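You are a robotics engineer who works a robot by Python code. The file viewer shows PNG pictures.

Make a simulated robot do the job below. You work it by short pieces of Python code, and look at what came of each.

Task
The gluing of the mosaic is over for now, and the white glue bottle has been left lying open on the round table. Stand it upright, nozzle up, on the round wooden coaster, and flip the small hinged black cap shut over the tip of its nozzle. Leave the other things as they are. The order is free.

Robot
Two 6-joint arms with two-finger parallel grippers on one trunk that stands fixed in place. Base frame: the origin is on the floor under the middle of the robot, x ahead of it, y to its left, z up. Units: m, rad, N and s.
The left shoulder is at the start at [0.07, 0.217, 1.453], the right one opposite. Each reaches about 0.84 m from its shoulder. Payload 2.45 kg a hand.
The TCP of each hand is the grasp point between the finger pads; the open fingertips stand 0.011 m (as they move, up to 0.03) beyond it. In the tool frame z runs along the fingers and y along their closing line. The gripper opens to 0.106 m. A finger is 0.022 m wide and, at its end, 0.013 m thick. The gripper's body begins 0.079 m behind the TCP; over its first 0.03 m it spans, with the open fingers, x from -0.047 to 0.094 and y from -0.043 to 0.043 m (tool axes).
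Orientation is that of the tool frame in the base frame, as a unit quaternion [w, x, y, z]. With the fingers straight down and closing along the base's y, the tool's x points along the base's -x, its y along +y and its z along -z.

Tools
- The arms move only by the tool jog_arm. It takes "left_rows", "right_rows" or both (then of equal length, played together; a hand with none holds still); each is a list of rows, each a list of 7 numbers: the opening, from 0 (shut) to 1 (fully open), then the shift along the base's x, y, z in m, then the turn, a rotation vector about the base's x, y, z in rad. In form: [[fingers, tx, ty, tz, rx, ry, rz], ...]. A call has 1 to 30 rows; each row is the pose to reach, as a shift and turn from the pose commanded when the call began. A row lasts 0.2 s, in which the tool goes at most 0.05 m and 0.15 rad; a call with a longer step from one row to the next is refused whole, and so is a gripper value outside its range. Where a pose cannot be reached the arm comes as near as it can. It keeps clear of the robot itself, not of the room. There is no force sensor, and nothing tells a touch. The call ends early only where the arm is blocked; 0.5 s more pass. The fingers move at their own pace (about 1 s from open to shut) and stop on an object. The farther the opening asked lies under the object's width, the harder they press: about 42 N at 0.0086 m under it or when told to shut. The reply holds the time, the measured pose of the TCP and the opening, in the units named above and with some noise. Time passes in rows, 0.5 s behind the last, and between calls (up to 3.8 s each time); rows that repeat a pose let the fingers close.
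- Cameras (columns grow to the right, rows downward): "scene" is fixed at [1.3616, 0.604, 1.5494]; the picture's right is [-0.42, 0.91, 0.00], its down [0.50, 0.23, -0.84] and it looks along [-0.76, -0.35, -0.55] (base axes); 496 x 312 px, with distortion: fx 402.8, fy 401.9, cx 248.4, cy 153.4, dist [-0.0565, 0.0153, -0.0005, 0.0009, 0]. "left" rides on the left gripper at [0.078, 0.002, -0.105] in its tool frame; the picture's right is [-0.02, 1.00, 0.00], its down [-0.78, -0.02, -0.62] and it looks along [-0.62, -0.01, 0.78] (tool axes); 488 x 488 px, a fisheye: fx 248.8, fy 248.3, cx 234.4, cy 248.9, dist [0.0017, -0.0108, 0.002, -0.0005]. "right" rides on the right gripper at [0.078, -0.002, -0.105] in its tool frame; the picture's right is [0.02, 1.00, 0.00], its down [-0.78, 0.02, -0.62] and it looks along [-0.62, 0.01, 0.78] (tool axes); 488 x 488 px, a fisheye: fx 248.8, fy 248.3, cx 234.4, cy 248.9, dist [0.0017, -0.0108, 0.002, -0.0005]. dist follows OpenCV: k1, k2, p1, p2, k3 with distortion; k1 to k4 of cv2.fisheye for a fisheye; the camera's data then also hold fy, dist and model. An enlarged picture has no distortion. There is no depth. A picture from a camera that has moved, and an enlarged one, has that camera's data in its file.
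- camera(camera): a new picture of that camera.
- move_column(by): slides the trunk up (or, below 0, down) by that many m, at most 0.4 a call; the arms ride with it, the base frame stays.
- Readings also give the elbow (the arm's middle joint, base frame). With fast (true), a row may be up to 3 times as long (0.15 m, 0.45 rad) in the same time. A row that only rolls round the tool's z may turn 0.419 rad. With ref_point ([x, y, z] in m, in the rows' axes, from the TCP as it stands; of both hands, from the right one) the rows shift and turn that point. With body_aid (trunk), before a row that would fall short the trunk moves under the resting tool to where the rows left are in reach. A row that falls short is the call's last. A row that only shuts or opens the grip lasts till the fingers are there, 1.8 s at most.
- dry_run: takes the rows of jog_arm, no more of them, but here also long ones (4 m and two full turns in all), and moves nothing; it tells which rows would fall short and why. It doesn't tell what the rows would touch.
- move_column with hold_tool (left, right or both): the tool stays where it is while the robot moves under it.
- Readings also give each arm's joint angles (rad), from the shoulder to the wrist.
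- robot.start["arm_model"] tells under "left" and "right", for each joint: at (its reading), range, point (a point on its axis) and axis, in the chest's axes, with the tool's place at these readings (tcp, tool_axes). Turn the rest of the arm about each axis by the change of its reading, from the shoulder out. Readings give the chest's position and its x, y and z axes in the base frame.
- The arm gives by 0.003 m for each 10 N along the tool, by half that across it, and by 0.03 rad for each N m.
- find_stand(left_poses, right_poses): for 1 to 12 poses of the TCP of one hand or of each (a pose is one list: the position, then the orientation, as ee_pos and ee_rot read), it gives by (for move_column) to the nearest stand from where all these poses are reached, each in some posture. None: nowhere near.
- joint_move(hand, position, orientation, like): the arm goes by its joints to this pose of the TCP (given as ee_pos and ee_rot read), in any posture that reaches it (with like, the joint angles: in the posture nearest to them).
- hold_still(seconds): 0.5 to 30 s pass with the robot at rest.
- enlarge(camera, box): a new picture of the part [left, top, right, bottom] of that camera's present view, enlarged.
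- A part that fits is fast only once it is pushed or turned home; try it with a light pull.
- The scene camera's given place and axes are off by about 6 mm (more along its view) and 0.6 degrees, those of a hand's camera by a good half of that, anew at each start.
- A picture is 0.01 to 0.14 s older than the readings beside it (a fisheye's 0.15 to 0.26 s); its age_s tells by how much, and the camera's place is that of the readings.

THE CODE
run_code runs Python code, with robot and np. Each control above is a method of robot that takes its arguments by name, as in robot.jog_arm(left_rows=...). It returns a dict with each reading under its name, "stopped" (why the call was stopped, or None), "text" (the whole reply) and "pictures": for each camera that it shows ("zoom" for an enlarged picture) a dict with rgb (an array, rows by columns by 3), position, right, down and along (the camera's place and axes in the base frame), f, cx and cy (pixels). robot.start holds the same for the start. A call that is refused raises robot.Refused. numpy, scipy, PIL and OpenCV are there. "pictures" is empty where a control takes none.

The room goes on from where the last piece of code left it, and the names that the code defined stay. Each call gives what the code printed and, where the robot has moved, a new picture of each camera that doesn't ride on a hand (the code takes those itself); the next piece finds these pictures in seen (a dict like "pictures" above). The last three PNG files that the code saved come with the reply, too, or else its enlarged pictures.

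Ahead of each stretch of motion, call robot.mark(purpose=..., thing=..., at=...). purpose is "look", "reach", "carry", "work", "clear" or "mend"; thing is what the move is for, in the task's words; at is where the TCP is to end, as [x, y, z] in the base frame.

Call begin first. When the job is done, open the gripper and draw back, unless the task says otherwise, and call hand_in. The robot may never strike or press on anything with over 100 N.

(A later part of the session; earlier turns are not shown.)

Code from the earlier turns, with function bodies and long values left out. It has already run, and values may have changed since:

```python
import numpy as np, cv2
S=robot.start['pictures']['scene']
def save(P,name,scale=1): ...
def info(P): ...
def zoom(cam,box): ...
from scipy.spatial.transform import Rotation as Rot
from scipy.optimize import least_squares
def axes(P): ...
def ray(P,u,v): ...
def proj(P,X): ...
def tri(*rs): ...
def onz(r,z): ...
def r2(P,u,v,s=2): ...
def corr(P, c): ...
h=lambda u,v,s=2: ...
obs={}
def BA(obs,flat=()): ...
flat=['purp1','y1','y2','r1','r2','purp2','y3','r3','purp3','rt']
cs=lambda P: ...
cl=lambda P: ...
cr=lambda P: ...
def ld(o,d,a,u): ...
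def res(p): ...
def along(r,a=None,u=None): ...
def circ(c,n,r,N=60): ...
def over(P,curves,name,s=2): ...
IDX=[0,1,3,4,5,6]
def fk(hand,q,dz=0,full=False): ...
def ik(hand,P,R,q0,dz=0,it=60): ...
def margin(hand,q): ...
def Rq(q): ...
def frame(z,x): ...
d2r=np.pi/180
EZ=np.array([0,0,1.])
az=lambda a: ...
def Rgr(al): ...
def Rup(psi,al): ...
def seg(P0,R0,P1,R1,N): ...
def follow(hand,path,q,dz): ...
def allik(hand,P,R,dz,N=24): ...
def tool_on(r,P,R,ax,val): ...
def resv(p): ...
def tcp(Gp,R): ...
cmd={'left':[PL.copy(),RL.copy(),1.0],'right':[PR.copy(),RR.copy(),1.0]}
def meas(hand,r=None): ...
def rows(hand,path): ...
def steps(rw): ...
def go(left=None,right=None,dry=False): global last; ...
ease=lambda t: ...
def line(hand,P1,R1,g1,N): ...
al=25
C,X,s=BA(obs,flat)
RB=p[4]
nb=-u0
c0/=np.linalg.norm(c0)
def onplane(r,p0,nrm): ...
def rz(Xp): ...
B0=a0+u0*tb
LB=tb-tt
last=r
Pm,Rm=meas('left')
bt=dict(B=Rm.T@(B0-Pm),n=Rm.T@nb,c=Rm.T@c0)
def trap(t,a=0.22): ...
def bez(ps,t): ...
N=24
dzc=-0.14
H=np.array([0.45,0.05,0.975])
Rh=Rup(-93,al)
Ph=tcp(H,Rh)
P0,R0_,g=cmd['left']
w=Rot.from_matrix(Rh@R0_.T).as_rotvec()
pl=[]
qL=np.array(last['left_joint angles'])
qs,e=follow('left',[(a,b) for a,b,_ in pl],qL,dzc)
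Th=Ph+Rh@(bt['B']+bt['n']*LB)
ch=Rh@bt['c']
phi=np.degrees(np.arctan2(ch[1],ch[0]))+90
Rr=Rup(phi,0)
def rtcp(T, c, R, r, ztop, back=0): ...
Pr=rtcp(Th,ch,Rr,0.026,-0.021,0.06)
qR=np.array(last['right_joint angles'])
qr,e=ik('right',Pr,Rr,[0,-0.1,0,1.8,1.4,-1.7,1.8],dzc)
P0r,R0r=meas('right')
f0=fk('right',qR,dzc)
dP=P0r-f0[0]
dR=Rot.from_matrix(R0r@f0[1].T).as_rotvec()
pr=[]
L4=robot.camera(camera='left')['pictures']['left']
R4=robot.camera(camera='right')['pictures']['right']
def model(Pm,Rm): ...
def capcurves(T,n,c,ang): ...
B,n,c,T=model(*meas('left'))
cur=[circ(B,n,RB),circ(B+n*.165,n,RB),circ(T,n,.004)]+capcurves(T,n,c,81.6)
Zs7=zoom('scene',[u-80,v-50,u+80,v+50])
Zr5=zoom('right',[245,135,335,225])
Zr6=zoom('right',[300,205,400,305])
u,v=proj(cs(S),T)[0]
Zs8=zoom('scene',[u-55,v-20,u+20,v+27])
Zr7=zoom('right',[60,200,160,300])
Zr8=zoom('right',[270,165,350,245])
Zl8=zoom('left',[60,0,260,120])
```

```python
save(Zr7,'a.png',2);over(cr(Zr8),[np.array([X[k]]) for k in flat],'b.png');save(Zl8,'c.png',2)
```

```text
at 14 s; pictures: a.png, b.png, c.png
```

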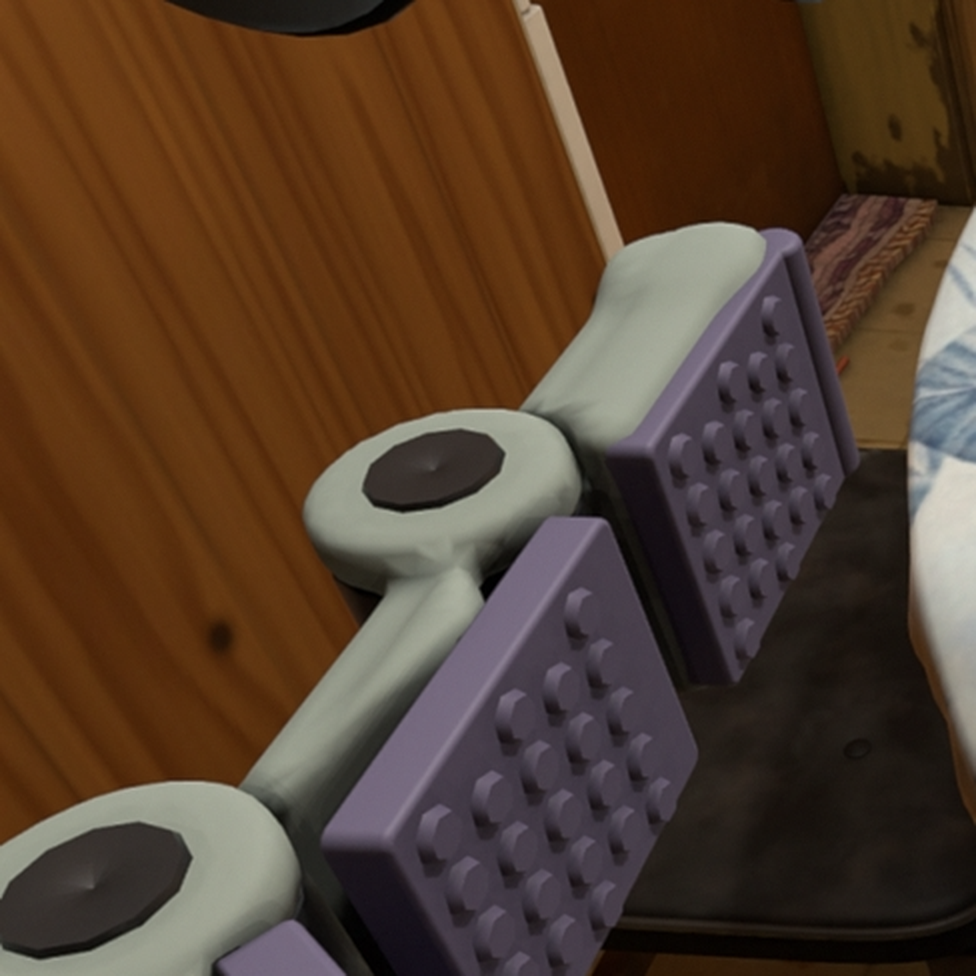

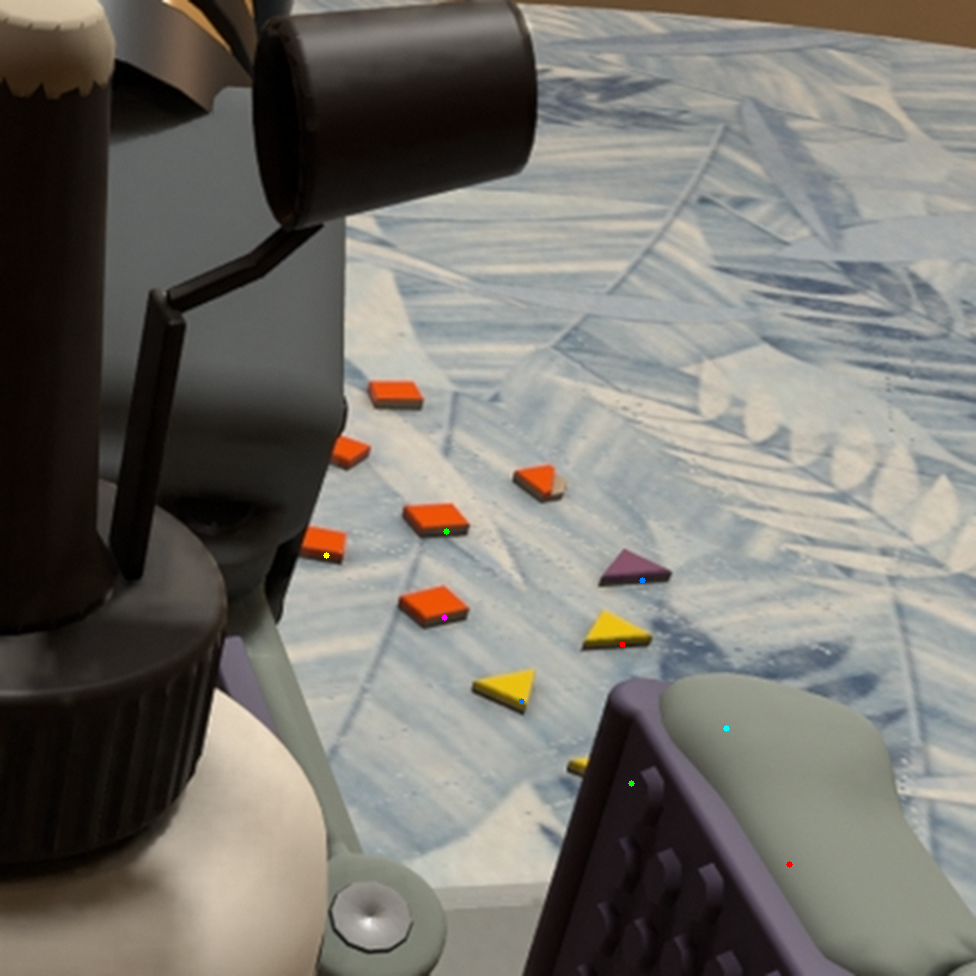

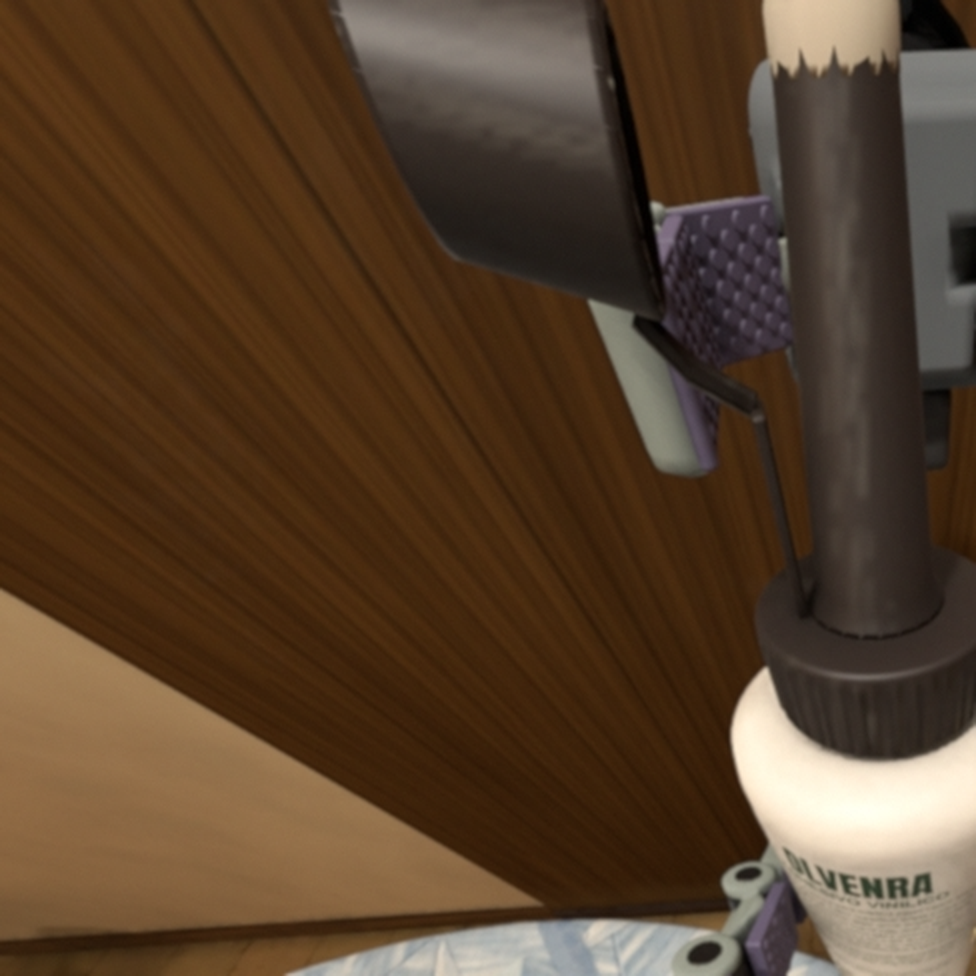

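```python
PRm,RRm=meas('right')
obs2={k:list(v) for k,v in obs.items()}
for k,p in {'r1':(434,603),'r3':(436,516),'y2':(508,687),'y3':(615,631),'purp3':(633,567)}.items(): obs2[k].append(('r',Zr8,h(*p)))
for k,p in {'tp2':(146,570),'tr':(94,685),'tb2':(232,665),'tg':(177,768)}.items(): obs2[k].append(('r',Zr6,h(*p)))
obs2['T2']=[('s',Zs8,h(729,268)),('r',Zr5,h(277,319))]
obs2['H2']=[('s',Zs8,h(709,375)),('r',Zr5,h(388,582)),('l',Zl8,h(758,410))]
obs2['C2']=[('s',Zs8,h(672,347)),('r',Zr5,h(697,390))]
fing={ # name: prior(x,y,z), sigma, obs(+y), obs(-y)
'k1':([0.013,0.065,-0.02],[.003,.003,.003],[('r',Zr6,h(568,460)),('s',Zs8,h(314,351))],[('r',Zr7,h(434,466)),('s',Zs8,h(587,136))]),
'k2':([0.013,0.065,-0.052],[.003,.003,.003],[('r',Zr6,h(895,900)),('s',Zs8,h(183,331))],[('r',Zr7,h(93,885)),('s',Zs8,h(467,117))]),
'bt':([0.011,0.0535,-0.018],[.001,.0007,.003],[('r',Zr6,h(348,440))],[('r',Zr7,h(655,452)),('s',Zs8,h(586,165))]),
'bb':([-0.011,0.0535,-0.018],[.001,.0007,.003],[('r',Zr6,h(252,670))],[('r',Zr7,h(737,682)),('s',Zs8,h(586,249))]),
'tt':([0.011,0.053,0.0105],[.001,.0007,.001],[('r',Zr6,h(212,212))],[('r',Zr7,h(798,236)),('s',Zs8,h(690,177))]),
'tb':([-0.011,0.053,0.0105],[.001,.0007,.001],[('r',Zr6,h(138,440))],[('r',Zr7,h(858,465)),('s',Zs8,h(692,265))])}
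keys=list(obs2);fk_=list(fing)
X0=np.array([tri(*[ray(corr(P,C[c]),*uv) for c,P,uv in obs2[k]])[0] for k in keys])
def resB(p):
    Cc={'s':p[0:6],'l':p[6:12],'r':p[12:18]};F=p[18:36].reshape(-1,3);XX=p[36:].reshape(-1,3);out=[]
    for k,x in zip(keys,XX):
        for c,P,uv in obs2[k]: out+=list((proj(corr(P,Cc[c]),x)[0]-uv)/(1.0 if k.endswith('2') and k[0] in 'THC' else 1.5))
    for k,f in zip(fk_,F):
        pr_,sg_,op,om=fing[k];out+=list((f-pr_)/sg_)
        for ob,sgn in ((op,1),(om,-1)):
            for c,P,uv in ob: out+=list((proj(corr(P,Cc[c]),PRm+RRm@(f*[1,sgn,1]))[0]-uv)/1.0)
    out+=list(Cc['s']/np.array([.004,.004,.006,.007,.007,.007]))
    for c in 'lr': out+=list(Cc[c]/np.array([.002,.002,.003,.005,.005,.005]))
    zf=np.array([XX[keys.index(k),2] for k in flat]);out+=list((zf-zf.mean())/.0005)
    return np.array(out)
s=least_squares(resB,np.r_[C['s'],C['l'],C['r'],np.array([fing[k][0] for k in fk_]).ravel(),X0.ravel()],loss='soft_l1',x_scale=0.01,max_nfev=40)
C2={'s':s.x[:6],'l':s.x[6:12],'r':s.x[12:18]};F=dict(zip(fk_,s.x[18:36].reshape(-1,3)));X2=dict(zip(keys,s.x[36:].reshape(-1,3)))
print(C2);print(F)
for k in ['T2','H2','C2','spot','r1','tip']: print(k,X2[k],RRm.T@(X2[k]-PRm),[np.round(proj(corr(P,C2[c]),X2[k])[0]-uv,1) for c,P,uv in obs2[k]])
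for k in fk_:
    print(k,[np.round(proj(corr(P,C2[c]),PRm+RRm@(F[k]*[1,sgn,1]))[0]-uv,1) for ob,sgn in ((fing[k][2],1),(fing[k][3],-1)) for c,P,uv in ob])
print('model T',T,'hinge',T+c*0.0113-n*0.0205 if not isinstance(c,str) else None)
```

```text
{'s': array([-0.0059, -0.0008, -0.0038, -0.0107,  0.0006,  0.0004]), 'l': array([ 0.0021, -0.001 , -0.0019, -0.0041,  0.0031,  0.0027]), 'r': array([ 0.0014, -0.003 , -0.0019, -0.0057,  0.0032,  0.0001])}
{'k1': array([ 0.0127,  0.0654, -0.021 ]), 'k2': array([ 0.0125,  0.0662, -0.0529]), 'bt': array([ 0.0103,  0.0544, -0.0163]), 'bb': array([-0.01  ,  0.054 , -0.0168]), 'tt': array([0.0104, 0.0538, 0.0105]), 'tb': array([-0.0112,  0.0536,  0.0101])}
T2 [0.4509 0.0542 1.1001] [0.0293 0.027  0.0605] [array([ 0.1, -0.1]), array([0., 0.])]
H2 [0.4618 0.0545 1.0806] [0.0098 0.038  0.0601] [array([ 0.5, -2. ]), array([0.4, 0.2]), array([0.3, 0.1])]
C2 [0.4825 0.0581 1.0952] [0.0244 0.0589 0.062 ] [array([ 0., -0.]), array([0., 0.])]
spot [0.6396 0.4347 0.7604] [-0.3083  0.2435  0.4278] [array([-0.,  0.]), array([0.3, 0.8]), array([-0. , -0.9])]
r1 [0.6364 0.5807 0.7639] [-0.3041  0.2508  0.5736] [array([-0.2,  0.2]), array([0.5, 0.5]), array([-0.4, -0.2]), array([-0.3, -1.4]), array([-0.1, -0.4])]
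tip [0.3427 0.2902 0.7906] [-0.2791 -0.0633  0.3052] [array([2.3, 1.3]), array([-1.7,  0.4]), array([ 0.4, -0. ])]
k1 [array([0.1, 0.2]), array([ 0.1, -0. ]), array([ 0.1, -0.2]), array([ 0. , -0.1])]
k2 [array([-0.2, -0.3]), array([-0.3, -0. ]), array([-0.1,  0.4]), array([ 0.2, -0.3])]
bt [array([-0.4, -0.5]), array([-0.3,  0.4]), array([-0.6,  0.1])]
bb [array([0.4, 0.3]), array([0.8, 0. ]), array([ 0.6, -0.9])]
tt [array([-0.6, -0.4]), array([-0.7, -0. ]), array([-1.3,  2.4])]
tb [array([0.3, 0.4]), array([ 0.3, -1.3]), array([-0.9,  2.2])]
model T [0.4514 0.0524 1.1012] hinge [0.4626 0.0533 1.0807]
at 14 s; pictures: none, as the robot has not moved
```

```python
C=C2
cmd['right']=[PRm.copy(),RRm.copy(),1.0]
HN=X2['H2'].copy();cc=RRm[:,1].copy();nn=RRm[:,0].copy();hh=RRm[:,2].copy()
def Epose(r,z,roll=0):
    # pad's top edge at (r,z) mm from the hinge; roll>0 leans the pad's top inward
    R=Rot.from_rotvec(-hh*roll*d2r).as_matrix()@RRm
    return HN+cc*r/1000+nn*z/1000-R@np.array([0.011,0.053,-0.002]),R
Pa,Ra=Epose(17.5,3);print(Pa,Epose(0,30,10)[1][:,0]@cc)
robot.mark(purpose='reach',thing='small hinged black cap',at=Pa.tolist())
go(right=line('right',Pa,Ra,1.0,6))
R5=robot.camera(camera='right')['pictures']['right']
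def padcurves():
    P,R=meas('right');return [np.array([P+R@np.array(v) for v in [(.011,.053,-.0165),(.011,.053,.0105),(-.011,.053,.0105),(-.011,.053,-.0165),(.011,.053,-.0165)]])]
def capc(ang,hn=None):
    hn=HN if hn is None else hn
    return capcurves(hn-cc*.0113+nn*.0205,nn,cc,ang)
u,v=proj(cr(R5),HN+nn*.01)[0]
Zr9=zoom('right',[u-60,v-60,u+60,v+60]);over(cr(Zr9),padcurves()+capc(81.6),'a.png')
u,v=proj(cs(S),HN+nn*.01)[0]
Zs9=zoom('scene',[u-40,v-25,u+40,v+25]);over(cs(Zs9),padcurves()+capc(81.6),'b.png')
```

```text
[0.4263 0.0539 1.0726] -0.1736481776669303
{'right_rows': (6, (np.float64(0.0155), np.float64(0.0)))}
right pos [0.4263 0.0469 1.0727] err [ 0.     -0.007   0.0001] rot err [-0.001  0.001  0.005] open 0.1059 q [0.068, -0.171, 0.0, 1.751, 1.417, -1.676, 1.815]
stopped None t 15.1 chest [0.004, 0.0013, 1.3151]
at 15 s; pictures: scene, a.png, b.png
```

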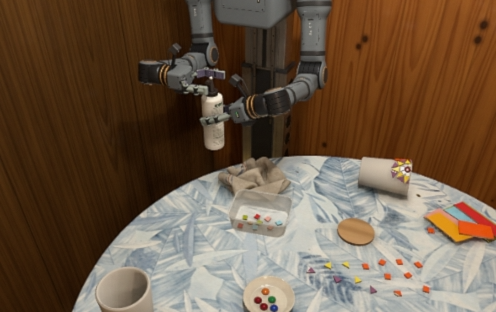

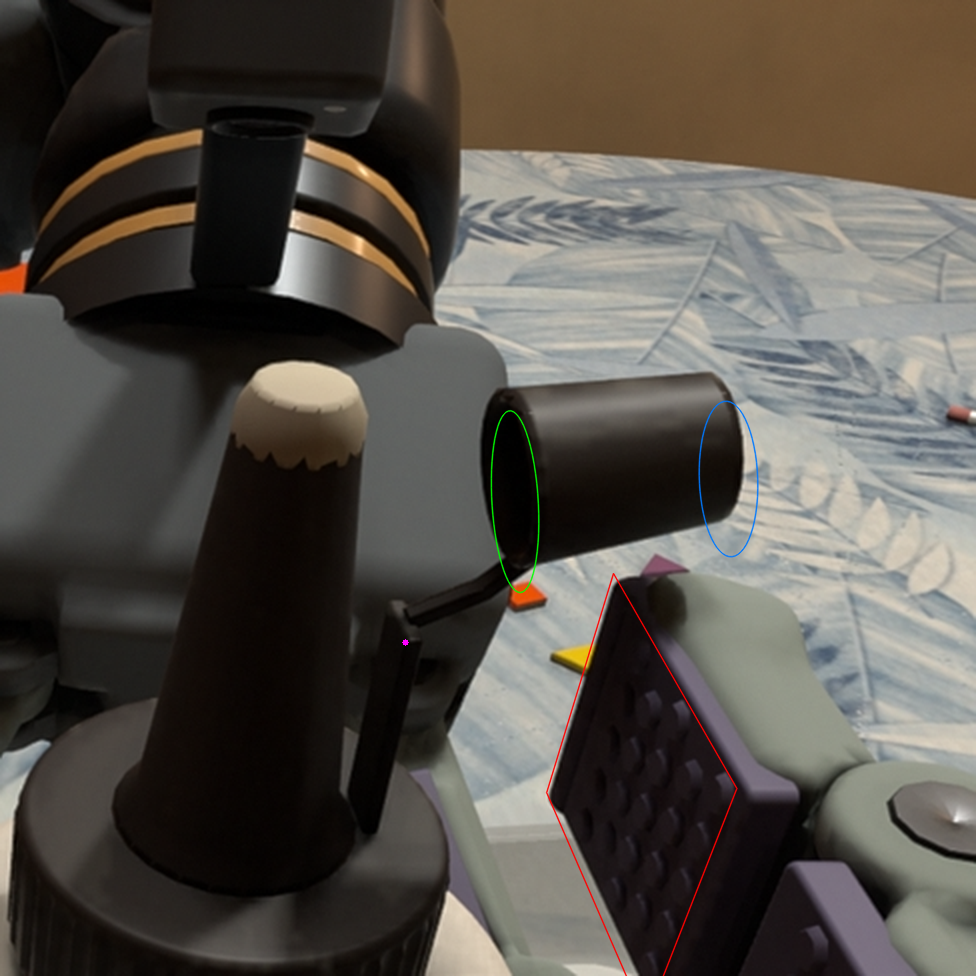

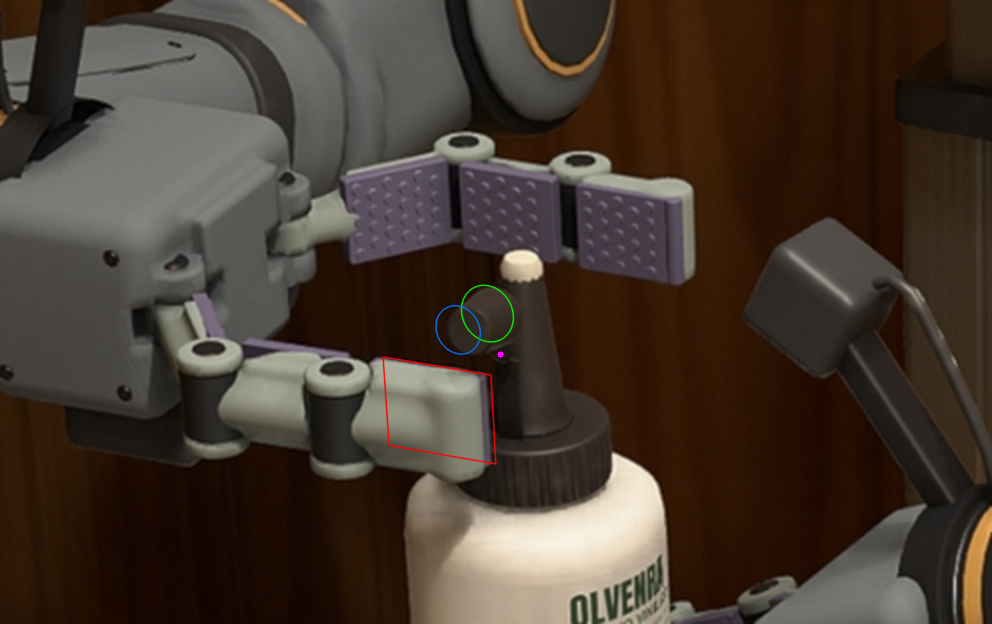

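```python
print(last['text'])
r=robot.camera(camera='right');print(r['text']);print(info(r['pictures']['right']));print(info(R5));print(info(R4))
print([k for k in r])
```

```text
time: 15.1
left_ee_pos: [0.4505, 0.0625, 0.9786]
left_ee_rot: [-0.392, -0.579, 0.612, -0.37]
left_opening: 0.06
left_joint angles: [0.133, 0.141, 0.0, 1.669, 1.299, -1.702, 1.763]
left_elbow: [0.14, 0.2582, 1.0292]
right_ee_pos: [0.4263, 0.0469, 1.0727]
right_ee_rot: [-0.518, 0.482, 0.52, 0.478]
right_opening: 0.1059
right_joint angles: [0.068, -0.171, 0.0, 1.751, 1.417, -1.676, 1.815]
right_elbow: [0.1202, -0.1654, 1.0258]
right hand out of reach, approached as far as the arm can: row 5 (row 5: the arm would meet the robot's body; short by 0.004 m and 0.0 rad)
right joints allow a turn about the tool's z of: [1.047, -4.712]
trunk travel left (down, up): [-0.786, 0.154]
chest position: [0.004, 0.0013, 1.3151]
chest axes: [[1.0, 0.0, -0.0028], [0.0, 1.0, -0.0006], [0.0028, 0.0006, 1.0]]
taken
{'position': [0.4327, -0.0582, 1.1505], 'right': [0.9969, 0.0763, 0.0198], 'down': [0.0631, -0.6217, -0.7807], 'along': [-0.0472, 0.7795, -0.6246], 'f': 248.8, 'cx': 234.4, 'cy': 248.9, 'fy': 248.3, 'dist': [0.0017, -0.0108, 0.002, -0.0005], 'model': 'fisheye', 'age_s': 0.178}
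{'position': [0.4327, -0.0582, 1.1505], 'right': [0.9969, 0.0763, 0.0198], 'down': [0.0631, -0.6217, -0.7807], 'along': [-0.0472, 0.7795, -0.6246], 'f': 248.8, 'cx': 234.4, 'cy': 248.9, 'fy': 248.3, 'dist': [0.0017, -0.0108, 0.002, -0.0005], 'model': 'fisheye', 'age_s': 0.178}
{'position': [0.4346, -0.114, 1.1494], 'right': [0.9969, 0.0763, 0.0204], 'down': [0.0635, -0.6215, -0.7808], 'along': [-0.0469, 0.7797, -0.6244], 'f': 248.8, 'cx': 234.4, 'cy': 248.9, 'fy': 248.3, 'dist': [0.0017, -0.0108, 0.002, -0.0005], 'model': 'fisheye', 'age_s': 0.162}
['stopped', 'text', 'taken', 'pictures']
at 15 s; pictures: none, as the robot has not moved
```

```python
PRm2,RRm2=meas('right')
for nm,a,b,c_ in (('tip',(303,386),(277,319),(522,257)),('hinge',(408,616),(388,582),(505,360))):
    print(nm,tri(r2(cr(Zr9),*a),r2(cs(Zs9),*c_)),tri(r2(cr(Zr9),*a),r2(cr(Zr5),*b)))
print(X2['T2'],HN)
cmd['right']=[PRm2.copy(),RRm2.copy(),1.0]
Epath=[(17.5,3,0),(16.5,9,0),(13.5,15,1),(10,21,3),(6,27,5),(1,31,7),(-3.5,32,8),(-9,32,8)]
for sh in (0.0,0.015,0.03,0.045):
    pp=[(Epose(*e)[0]+[0,-0.007-sh,0],Epose(*e)[1],1.0) for e in Epath]
    print(sh);go(right=pp,dry=True)
```

```text
tip (array([0.4513, 0.0556, 1.1005]), [0.0002, 0.0002]) (array([0.4517, 0.0607, 1.0981]), [0.0003, 0.0003])
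hinge (array([0.4629, 0.0571, 1.0805]), [0.0009, 0.0009]) (array([0.4636, 0.0641, 1.0767]), [0.0004, 0.0004])
[0.4509 0.0542 1.1001] [0.4618 0.0545 1.0806]
0.0
{'right_rows': (8, (np.float64(0.0061), np.float64(0.035)))}
right hand would fall short: row 4, 5, 6, 7, 8 (row 4: the arm would meet the robot's body; short by 0.008 m and 0.052 rad; the last pose is in reach with the trunk moved by 0.05 m; with body_aid the robot looks for a place from which the rows are in reach)
0.015
{'right_rows': (8, (np.float64(0.015), np.float64(0.035)))}
every row is in reach
0.03
{'right_rows': (8, (np.float64(0.03), np.float64(0.035)))}
every row is in reach
0.045
{'right_rows': (8, (np.float64(0.045), np.float64(0.035)))}
every row is in reach
at 15 s; pictures: scene
```

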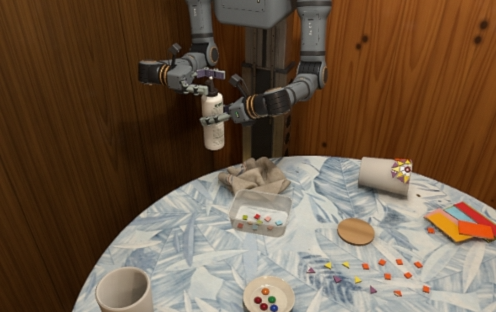

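```python
HN=np.array([0.4624,0.0562,1.0805])
e0=(PRm2+RRm2@np.array([.011,.053,-.002])-HN);print('E now',e0@cc*1000,e0@nn*1000,e0@hh*1000)
Epath=[(e0@cc*1000,e0@nn*1000,0),(17.3,4,0),(16.5,9,0),(13.5,15,1),(10,21,3),(6,27.5,5),(1,33,7),(-3.5,35,8),(-6,35,8)]
shL=[0.005,0.013,0.020,0.026,0.030,0.032,0.033,0.033,0.033]
gap=-(e0@hh)
shR=[0.001+gap,0.004+gap]+shL[2:]
PLc,RLc,gL=cmd['left']
pl=[(PLc-hh*s_,RLc,gL) for s_ in shL]
pr=[(Epose(*e)[0]-hh*s_,Epose(*e)[1],1.0) for e,s_ in zip(Epath,shR)]
print(np.array(rows('right',pr)))
r=go(left=pl,right=pr,dry=True)
if 'every row is in reach' in r['text']:
    robot.mark(purpose='work',thing='small hinged black cap',at=pr[-1][0].tolist())
    go(left=pl,right=pr);print([l for l in last['text'].split('\n') if 'short' in l or 'block' in l])
    HN=HN-hh*0.033
    R6=robot.camera(camera='right')['pictures']['right']
    u,v=proj(cr(R6),HN+nn*.01)[0]
    Zr10=zoom('right',[u-45,v-45,u+45,v+45]);over(cr(Zr10),padcurves()+capc(0),'a.png')
    u,v=proj(cs(S),HN+nn*.01)[0]
    Zs10=zoom('scene',[u-40,v-25,u+40,v+25]);over(cs(Zs10),padcurves()+capc(0),'b.png')
    Zl10=zoom('left',[120,0,300,120]);save(Zl10,'c.png',2)
```

```text
E now 16.347694548125983 3.071332844813546 -8.325648324116974
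[[ 1.      0.0001 -0.0007 -0.      0.001  -0.001  -0.005 ]
 [ 1.      0.0012 -0.0036  0.0009  0.001  -0.001  -0.005 ]
 [ 1.      0.001  -0.0113  0.0059  0.001  -0.001  -0.005 ]
 [ 1.     -0.0013 -0.0175  0.011   0.0024 -0.0184 -0.0049]
 [ 1.     -0.0041 -0.0217  0.0152  0.005  -0.0532 -0.0047]
 [ 1.     -0.0074 -0.0239  0.0199  0.0076 -0.088  -0.0046]
 [ 1.     -0.0118 -0.0252  0.0236  0.0103 -0.1228 -0.0044]
 [ 1.     -0.0159 -0.0255  0.0247  0.0116 -0.1402 -0.0043]
 [ 1.     -0.0184 -0.0257  0.0248  0.0116 -0.1402 -0.0043]]
{'left_rows': (9, (np.float64(0.008), np.float64(0.0))), 'right_rows': (9, (np.float64(0.0092), np.float64(0.035)))}
every row is in reach
{'left_rows': (9, (np.float64(0.008), np.float64(0.0))), 'right_rows': (9, (np.float64(0.0092), np.float64(0.035)))}
left pos [0.4535 0.0288 0.9814] err [0.0005 0.0009 0.0012] rot err [-0.0026  0.0024 -0.0045] open 0.06 q [0.14, 0.03, 0.0, 1.672, 1.189, -1.717, 1.77]
right pos [0.407  0.0195 1.0981] err [-0.0009 -0.0017  0.0006] rot err [ 0.002  -0.0015 -0.001 ] open 0.1059 q [0.024, -0.091, 0.0, 1.89, 1.506, -1.669, 1.773]
stopped None t 17.3 chest [0.0038, 0.0008, 1.3151]
[]
at 17 s; pictures: scene, a.png, b.png, c.png
```

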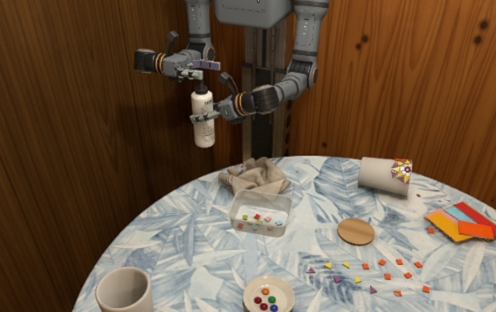

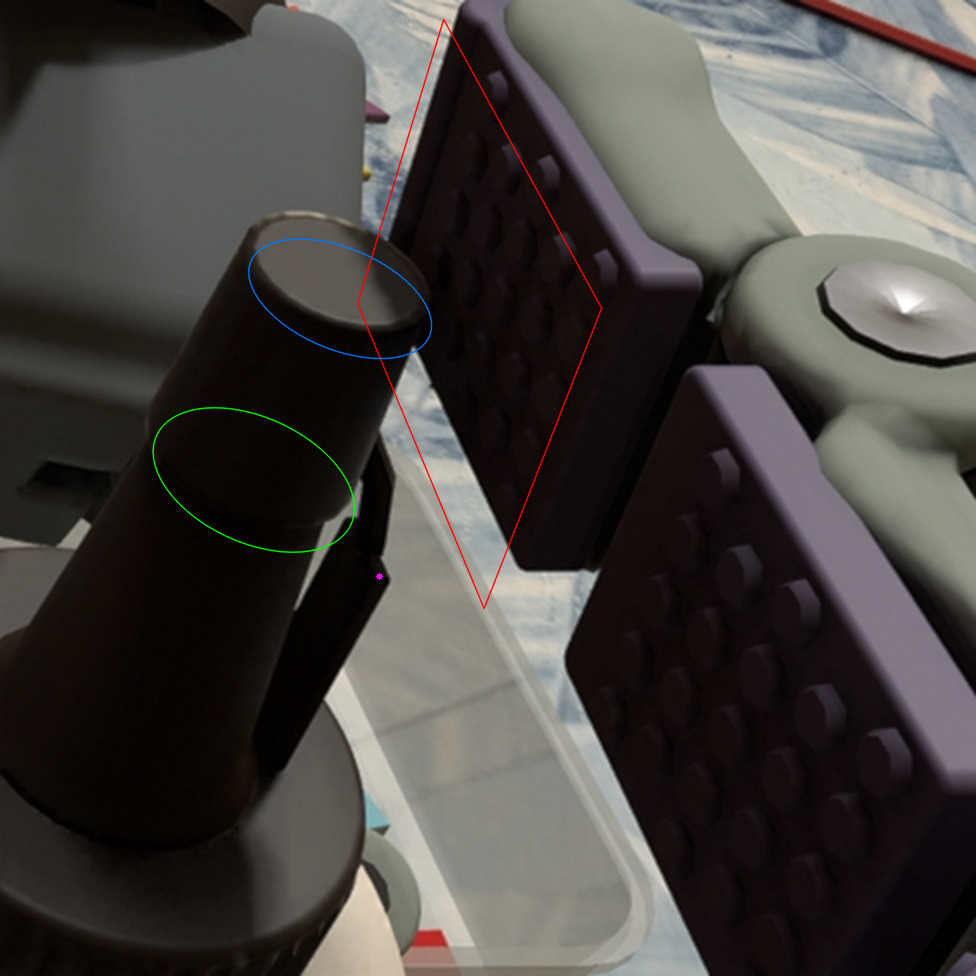

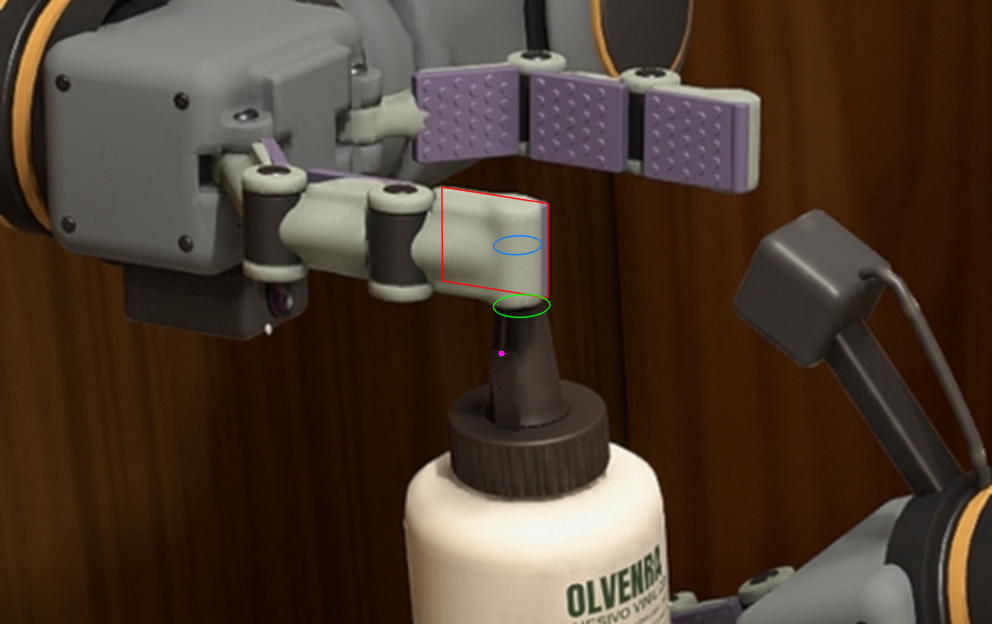

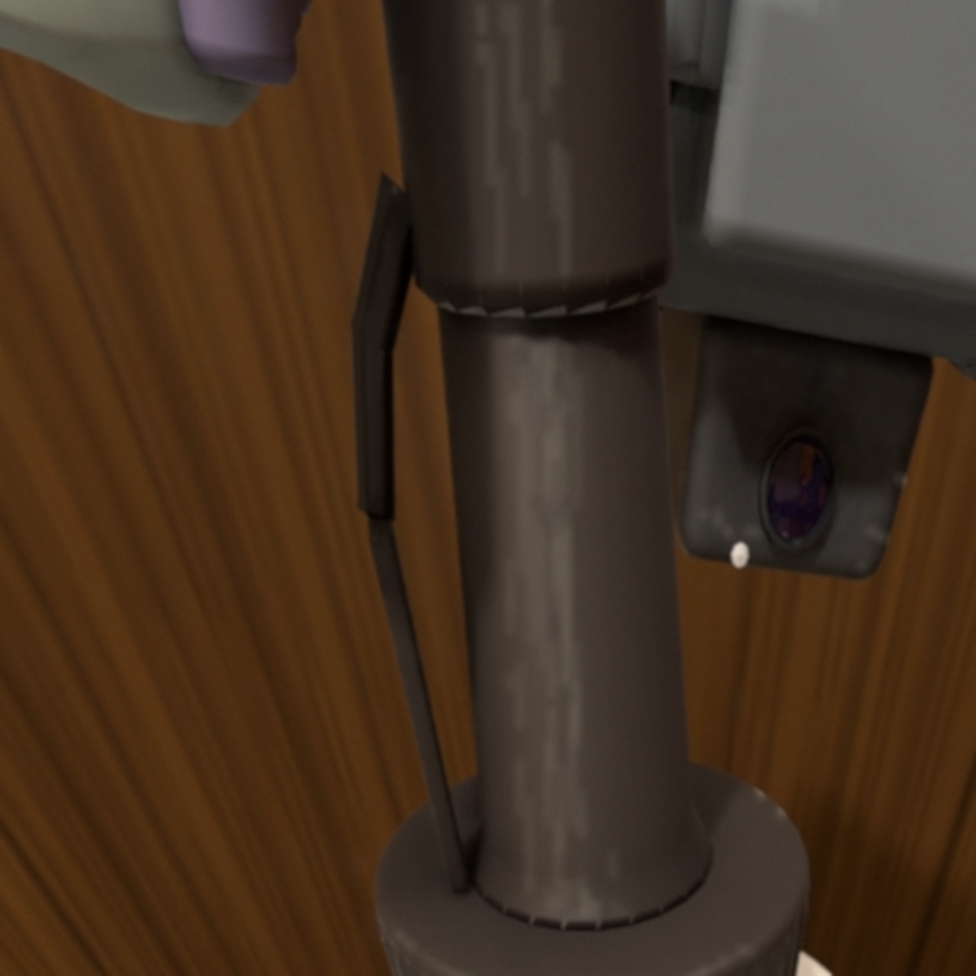

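```python
def bright(P,g=0.55):
    Q=dict(P);Q['rgb']=(255*(P['rgb']/255.)**g).astype(np.uint8);return Q
Zl11=zoom('left',[140,0,260,50]);save(bright(Zl11),'a.png',2)
Zl12=zoom('left',[100,0,340,130]);save(bright(Zl12),'b.png',2)
u,v=proj(cr(R6),HN+nn*.01-cc*.006)[0]
Zr11=zoom('right',[u-42,v-35,u+42,v+49]);save(bright(Zr11,0.45),'c.png',2)
print(info(Zl11),info(Zl12))
```

```text
{'position': [0.4545, 0.0933, 1.0959], 'right': [-0.9979, 0.0632, -0.0161], 'down': [0.0637, 0.8909, -0.4498], 'along': [-0.0142, -0.45, -0.8929], 'f': 585.8, 'cx': 391.1, 'cy': 1065.9, 'age_s': 0.193} {'position': [0.4545, 0.0933, 1.0959], 'right': [-0.9979, 0.0632, -0.0161], 'down': [0.0637, 0.8909, -0.4498], 'along': [-0.0142, -0.45, -0.8929], 'f': 167.5, 'cx': 359.0, 'cy': 359.0, 'age_s': 0.193}
at 17 s; pictures: a.png, b.png, c.png
```

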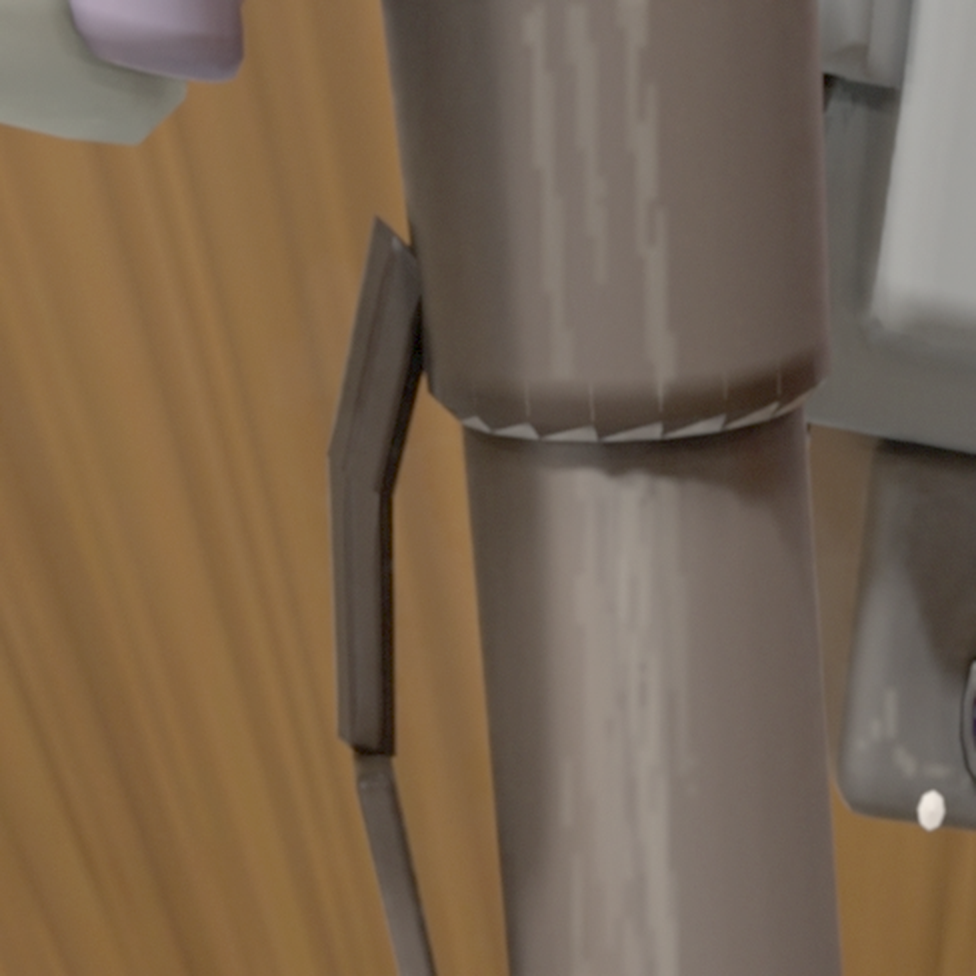

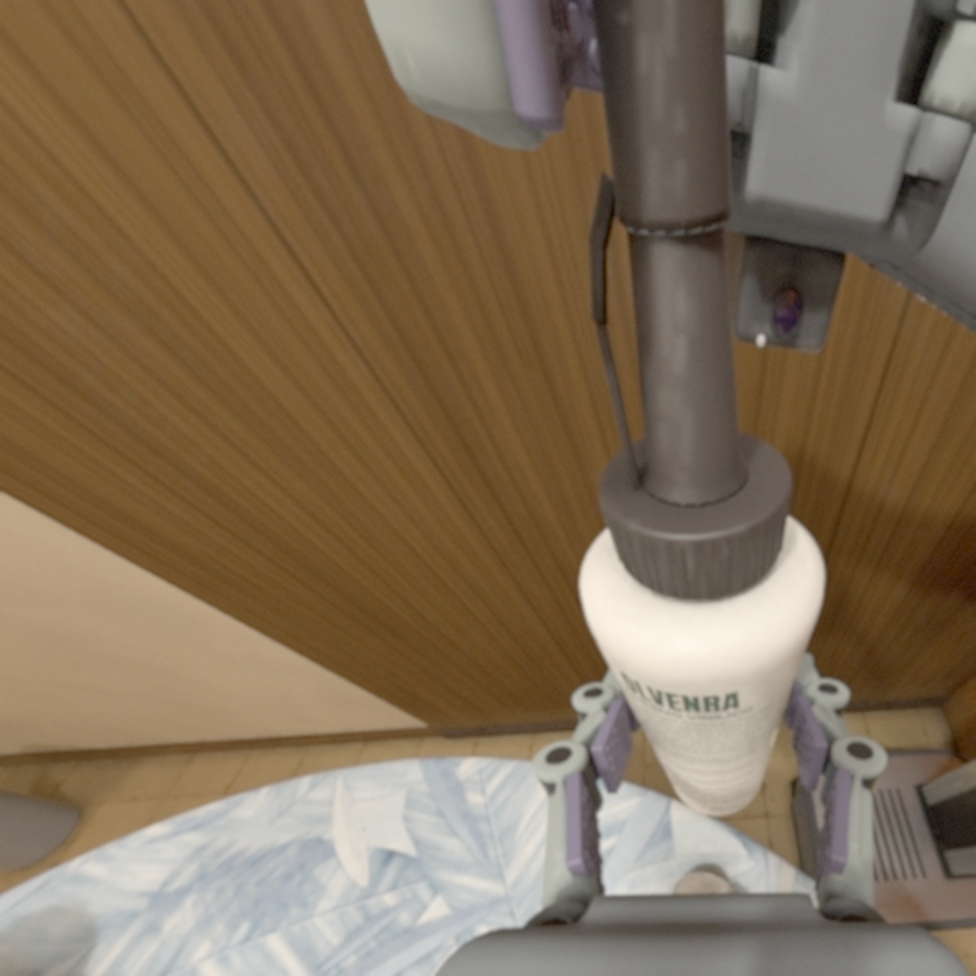

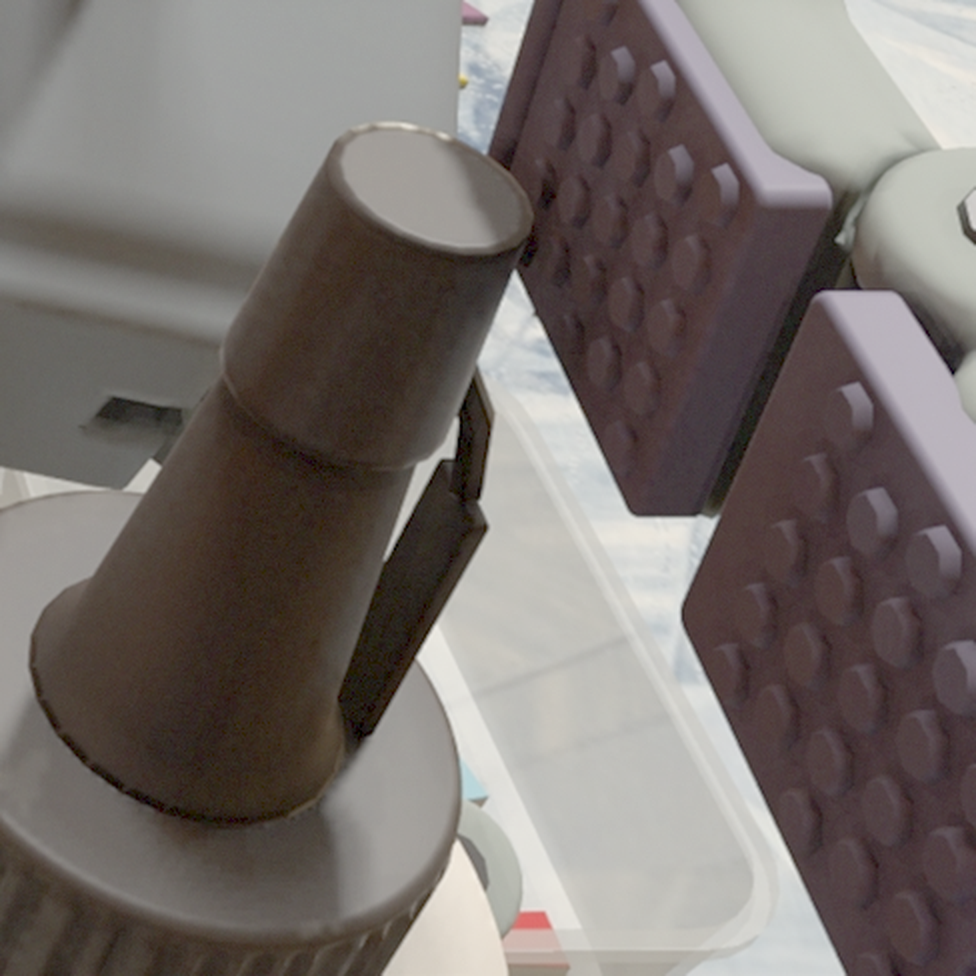

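```python
P0,R0_,_=cmd['right'];Pe=P0+cc*0.025-hh*0.10
pr=[(bez([P0,P0+cc*0.022,P0+cc*0.025-hh*0.03,Pe],ease(t)),R0_,1.0) for t in np.linspace(0,1,8)[1:]]
robot.mark(purpose='clear',thing='small hinged black cap',at=Pe.tolist())
go(right=pr);print([l for l in last['text'].split('\n') if 'short' in l or 'block' in l])
Zl13=zoom('left',[140,0,260,50]);save(bright(Zl13),'a.png',2)
R7=robot.camera(camera='right')['pictures']['right']
u,v=proj(cr(R7),HN+nn*.0-cc*.008)[0]
Zr12=zoom('right',[u-40,v-40,u+40,v+40]);save(bright(Zr12,0.6),'b.png',2)
B,n,c,T=model(*meas('left'))
u,v=proj(cs(S),B+n*.12)[0]
Zs11=zoom('scene',[u-70,v-44,u+70,v+44]);over(cs(Zs11),[circ(B,n,RB),circ(B+n*.165,n,RB)]+capcurves(T,n,c,0),'c.png')
```

```text
{'right_rows': (7, (np.float64(0.0288), np.float64(0.0)))}
right pos [ 0.4402 -0.0794  1.098 ] err [ 0.0001 -0.0027  0.0001] rot err [ 0.0039  0.0006 -0.0009] open 0.1059 q [0.129, 0.291, 0.0, 1.733, 1.876, -1.595, 1.712]
stopped None t 19.2 chest [0.0041, 0.0003, 1.3151]
[]
at 19 s; pictures: scene, a.png, b.png, c.png
```

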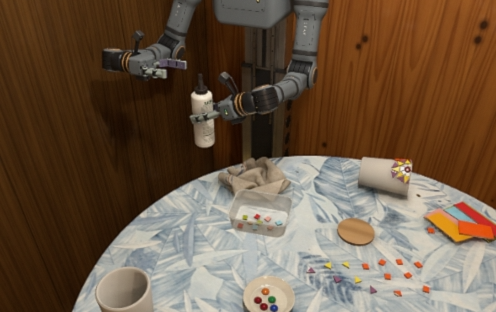

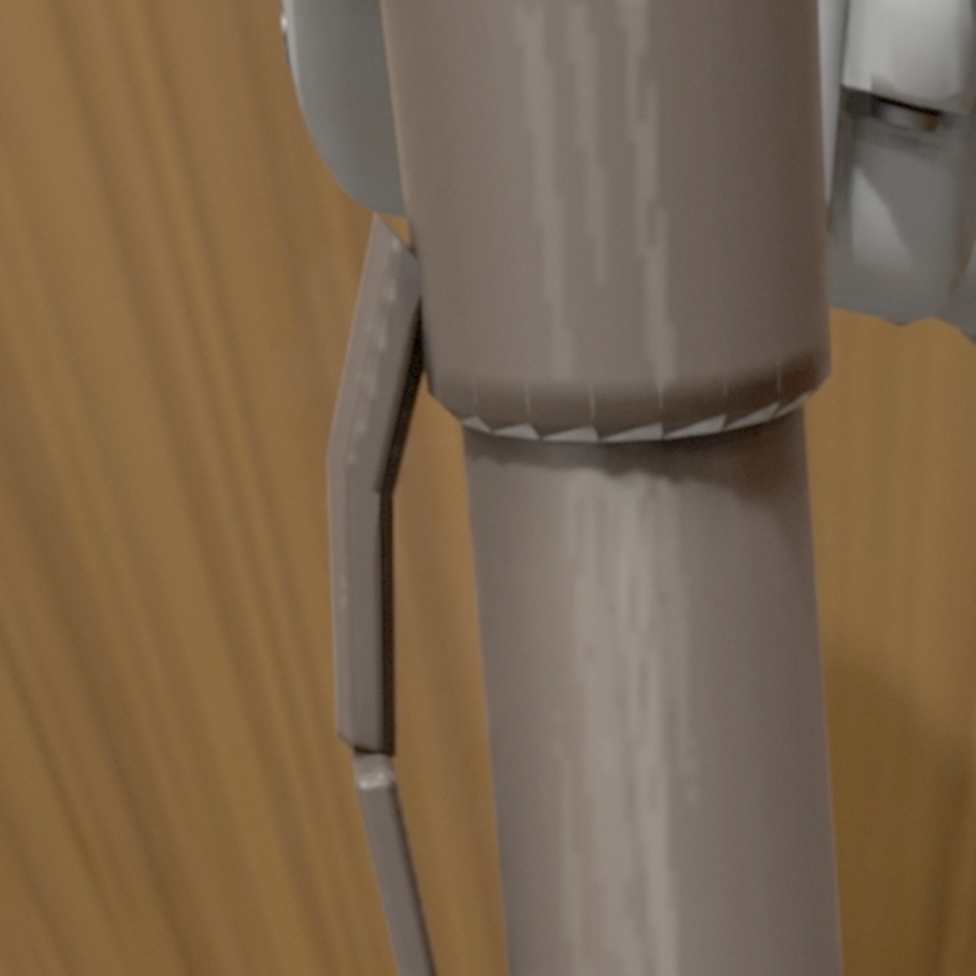

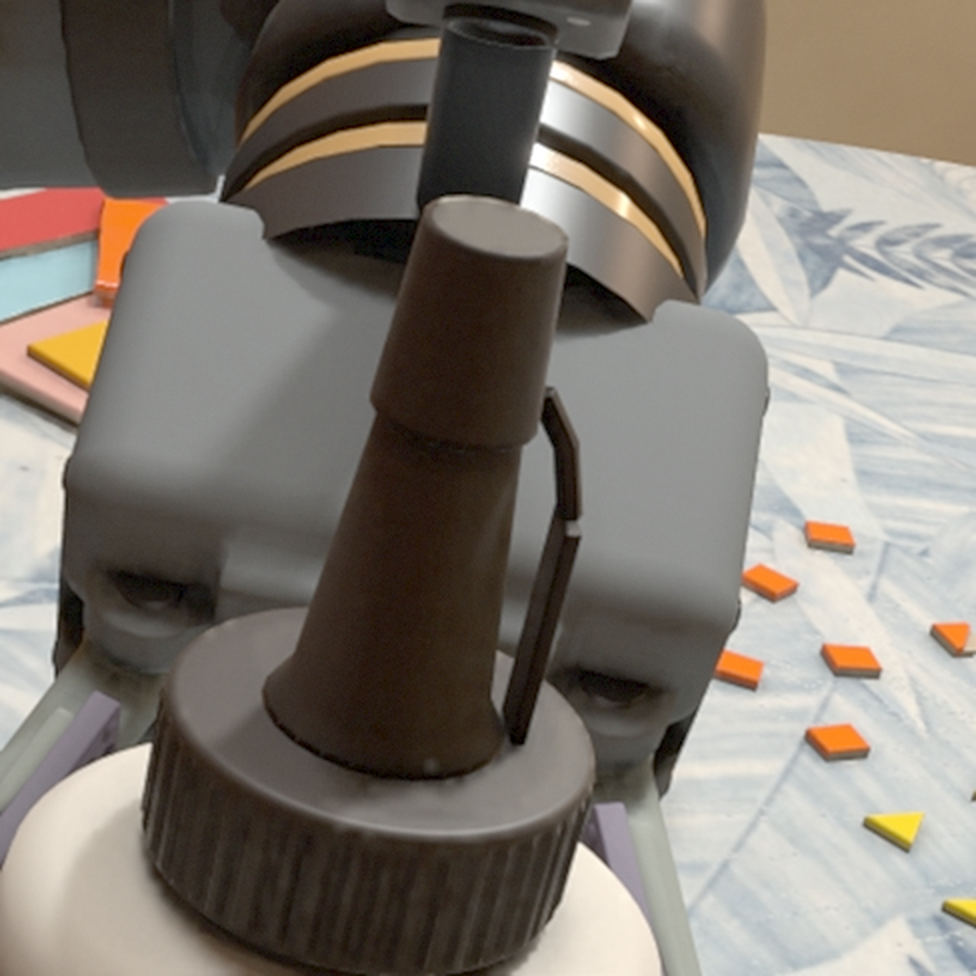

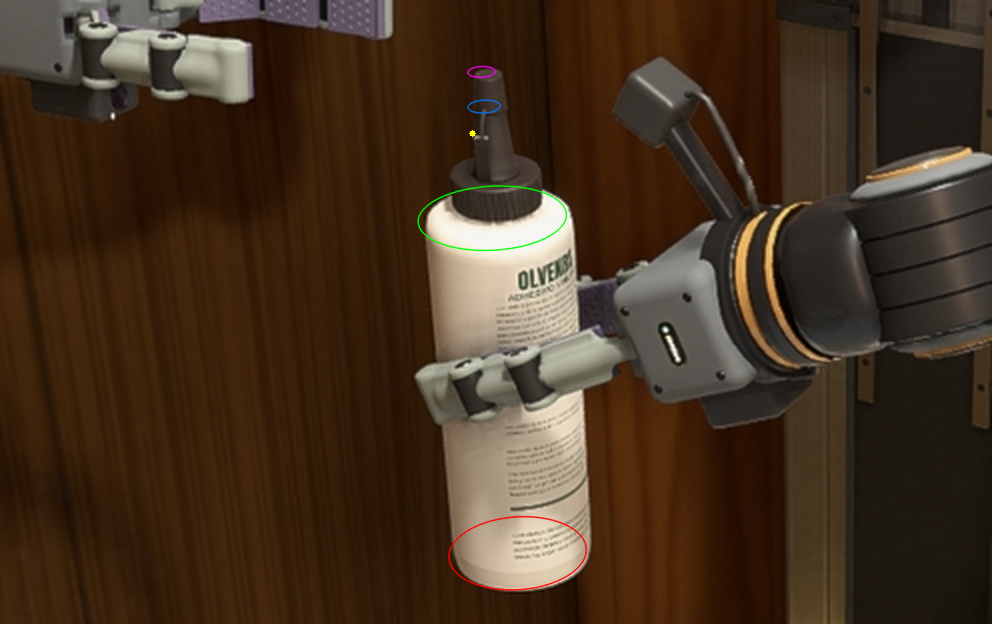

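```python
Pm,Rm=meas('left');cmd['left'][0]=Pm.copy();cmd['left'][1]=Rm.copy()
psi=-22
Rc=Rup(psi,al)
# make the held bottle's axis exactly vertical
nw=Rc@bt['n'];Rc=Rot.from_rotvec(np.cross(nw,EZ)).as_matrix()@Rc
CO=np.array([0.527,0.5303,0.767])
Pc=CO-Rc@bt['B'];Pab=Pc+[0,0,0.016];print(Pc)
P0,R0_,g=cmd['left'];w=Rot.from_matrix(Rc@R0_.T).as_rotvec()
N=20;pl=[]
for t in np.linspace(0,1,N+1)[1:]:
    s_=trap(t,0.28)
    pl.append((bez([P0,P0+[0.02,0.25,0.01],Pab+[0,-0.02,0.11],Pab],s_),Rot.from_rotvec(w*trap(t/0.92,0.28)).as_matrix()@R0_,g))
qL=np.array(last['left_joint angles']);qs,e=follow('left',[(a,b) for a,b,_ in pl],qL,dzc);print(e)
for (a,b,_),q in list(zip(pl,qs))[1::2]:
    pts=fk('left',q,dzc,True)[2];print('base',np.round(a+b@bt['B'],3),'wrist',np.round(pts[5],3),np.round(q[IDX],2))
r=go(left=pl,dry=True)
Pout=Pc-az(psi)*0.075+[0,0,0.05]
extra=[(Pc,Rc,g)]+[(Pc+(Pout-Pc)*t,Rc,1.0) for t in (0.25,.5,.75,1)]
r=go(left=pl+extra,dry=True)
print(follow('left',[(a,b) for a,b,_ in extra],qs[-1],dzc))
```

```text
[0.5176 0.5327 0.8721]
9.574877275232578e-06
base [0.456 0.038 0.877] wrist [0.459 0.244 1.073] [ 0.14  0.09  1.68  1.24 -1.68  1.79]
base [0.462 0.093 0.879] wrist [0.443 0.298 1.075] [ 0.08  0.29  1.72  1.42 -1.55  1.83]
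base [0.473 0.182 0.881] wrist [0.418 0.381 1.077] [-0.02  0.62  1.71  1.71 -1.3   1.81]
base [0.487 0.276 0.88 ] wrist [0.395 0.461 1.077] [-0.12  0.9   1.62  2.02 -1.09  1.7 ]
base [0.5   0.36  0.875] wrist [0.376 0.525 1.071] [-0.2   1.05  1.48  2.27 -0.96  1.57]
base [0.511 0.431 0.862] wrist [0.359 0.57  1.058] [-0.21  1.08  1.34  2.4  -0.89  1.5 ]
base [0.521 0.486 0.84 ] wrist [0.345 0.595 1.037] [-0.18  1.04  1.21  2.42 -0.82  1.48]
base [0.526 0.518 0.812] wrist [0.338 0.604 1.009] [-0.12  0.96  1.09  2.39 -0.78  1.46]
base [0.527 0.528 0.791] wrist [0.335 0.605 0.987] [-0.06  0.9   1.    2.36 -0.78  1.43]
base [0.527 0.53  0.783] wrist [0.335 0.607 0.979] [-0.03  0.87  0.96  2.34 -0.8   1.41]
{'left_rows': (20, (np.float64(0.0481), np.float64(0.094)))}
every row is in reach
{'left_rows': (25, (np.float64(0.0481), np.float64(0.094)))}
left hand would fall short: row 25 (row 25: joint 4 at its end (1 is at the shoulder); short by 0.012 m and 0.0 rad; another posture of the arm reaches the last pose; with body_aid the robot looks for a place from which the rows are in reach)
(array([[ 0.0246,  0.8294,  0.    ,  0.8706,  2.3051, -0.8425,  1.3664],
       [-0.0895,  0.9008,  0.    ,  0.9639,  2.4188, -0.8108,  1.3601],
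       [-0.2077,  0.9801,  0.    ,  1.0422,  2.5615, -0.7812,  1.3251],
       [-0.3372,  1.0706,  0.    ,  1.1088,  2.7437, -0.7562,  1.2555],
       [-0.4881,  1.1784,  0.    ,  1.1619,  2.8623, -0.7466,  1.1408]]), np.float64(0.029891622371045756))
at 19 s; pictures: scene
```

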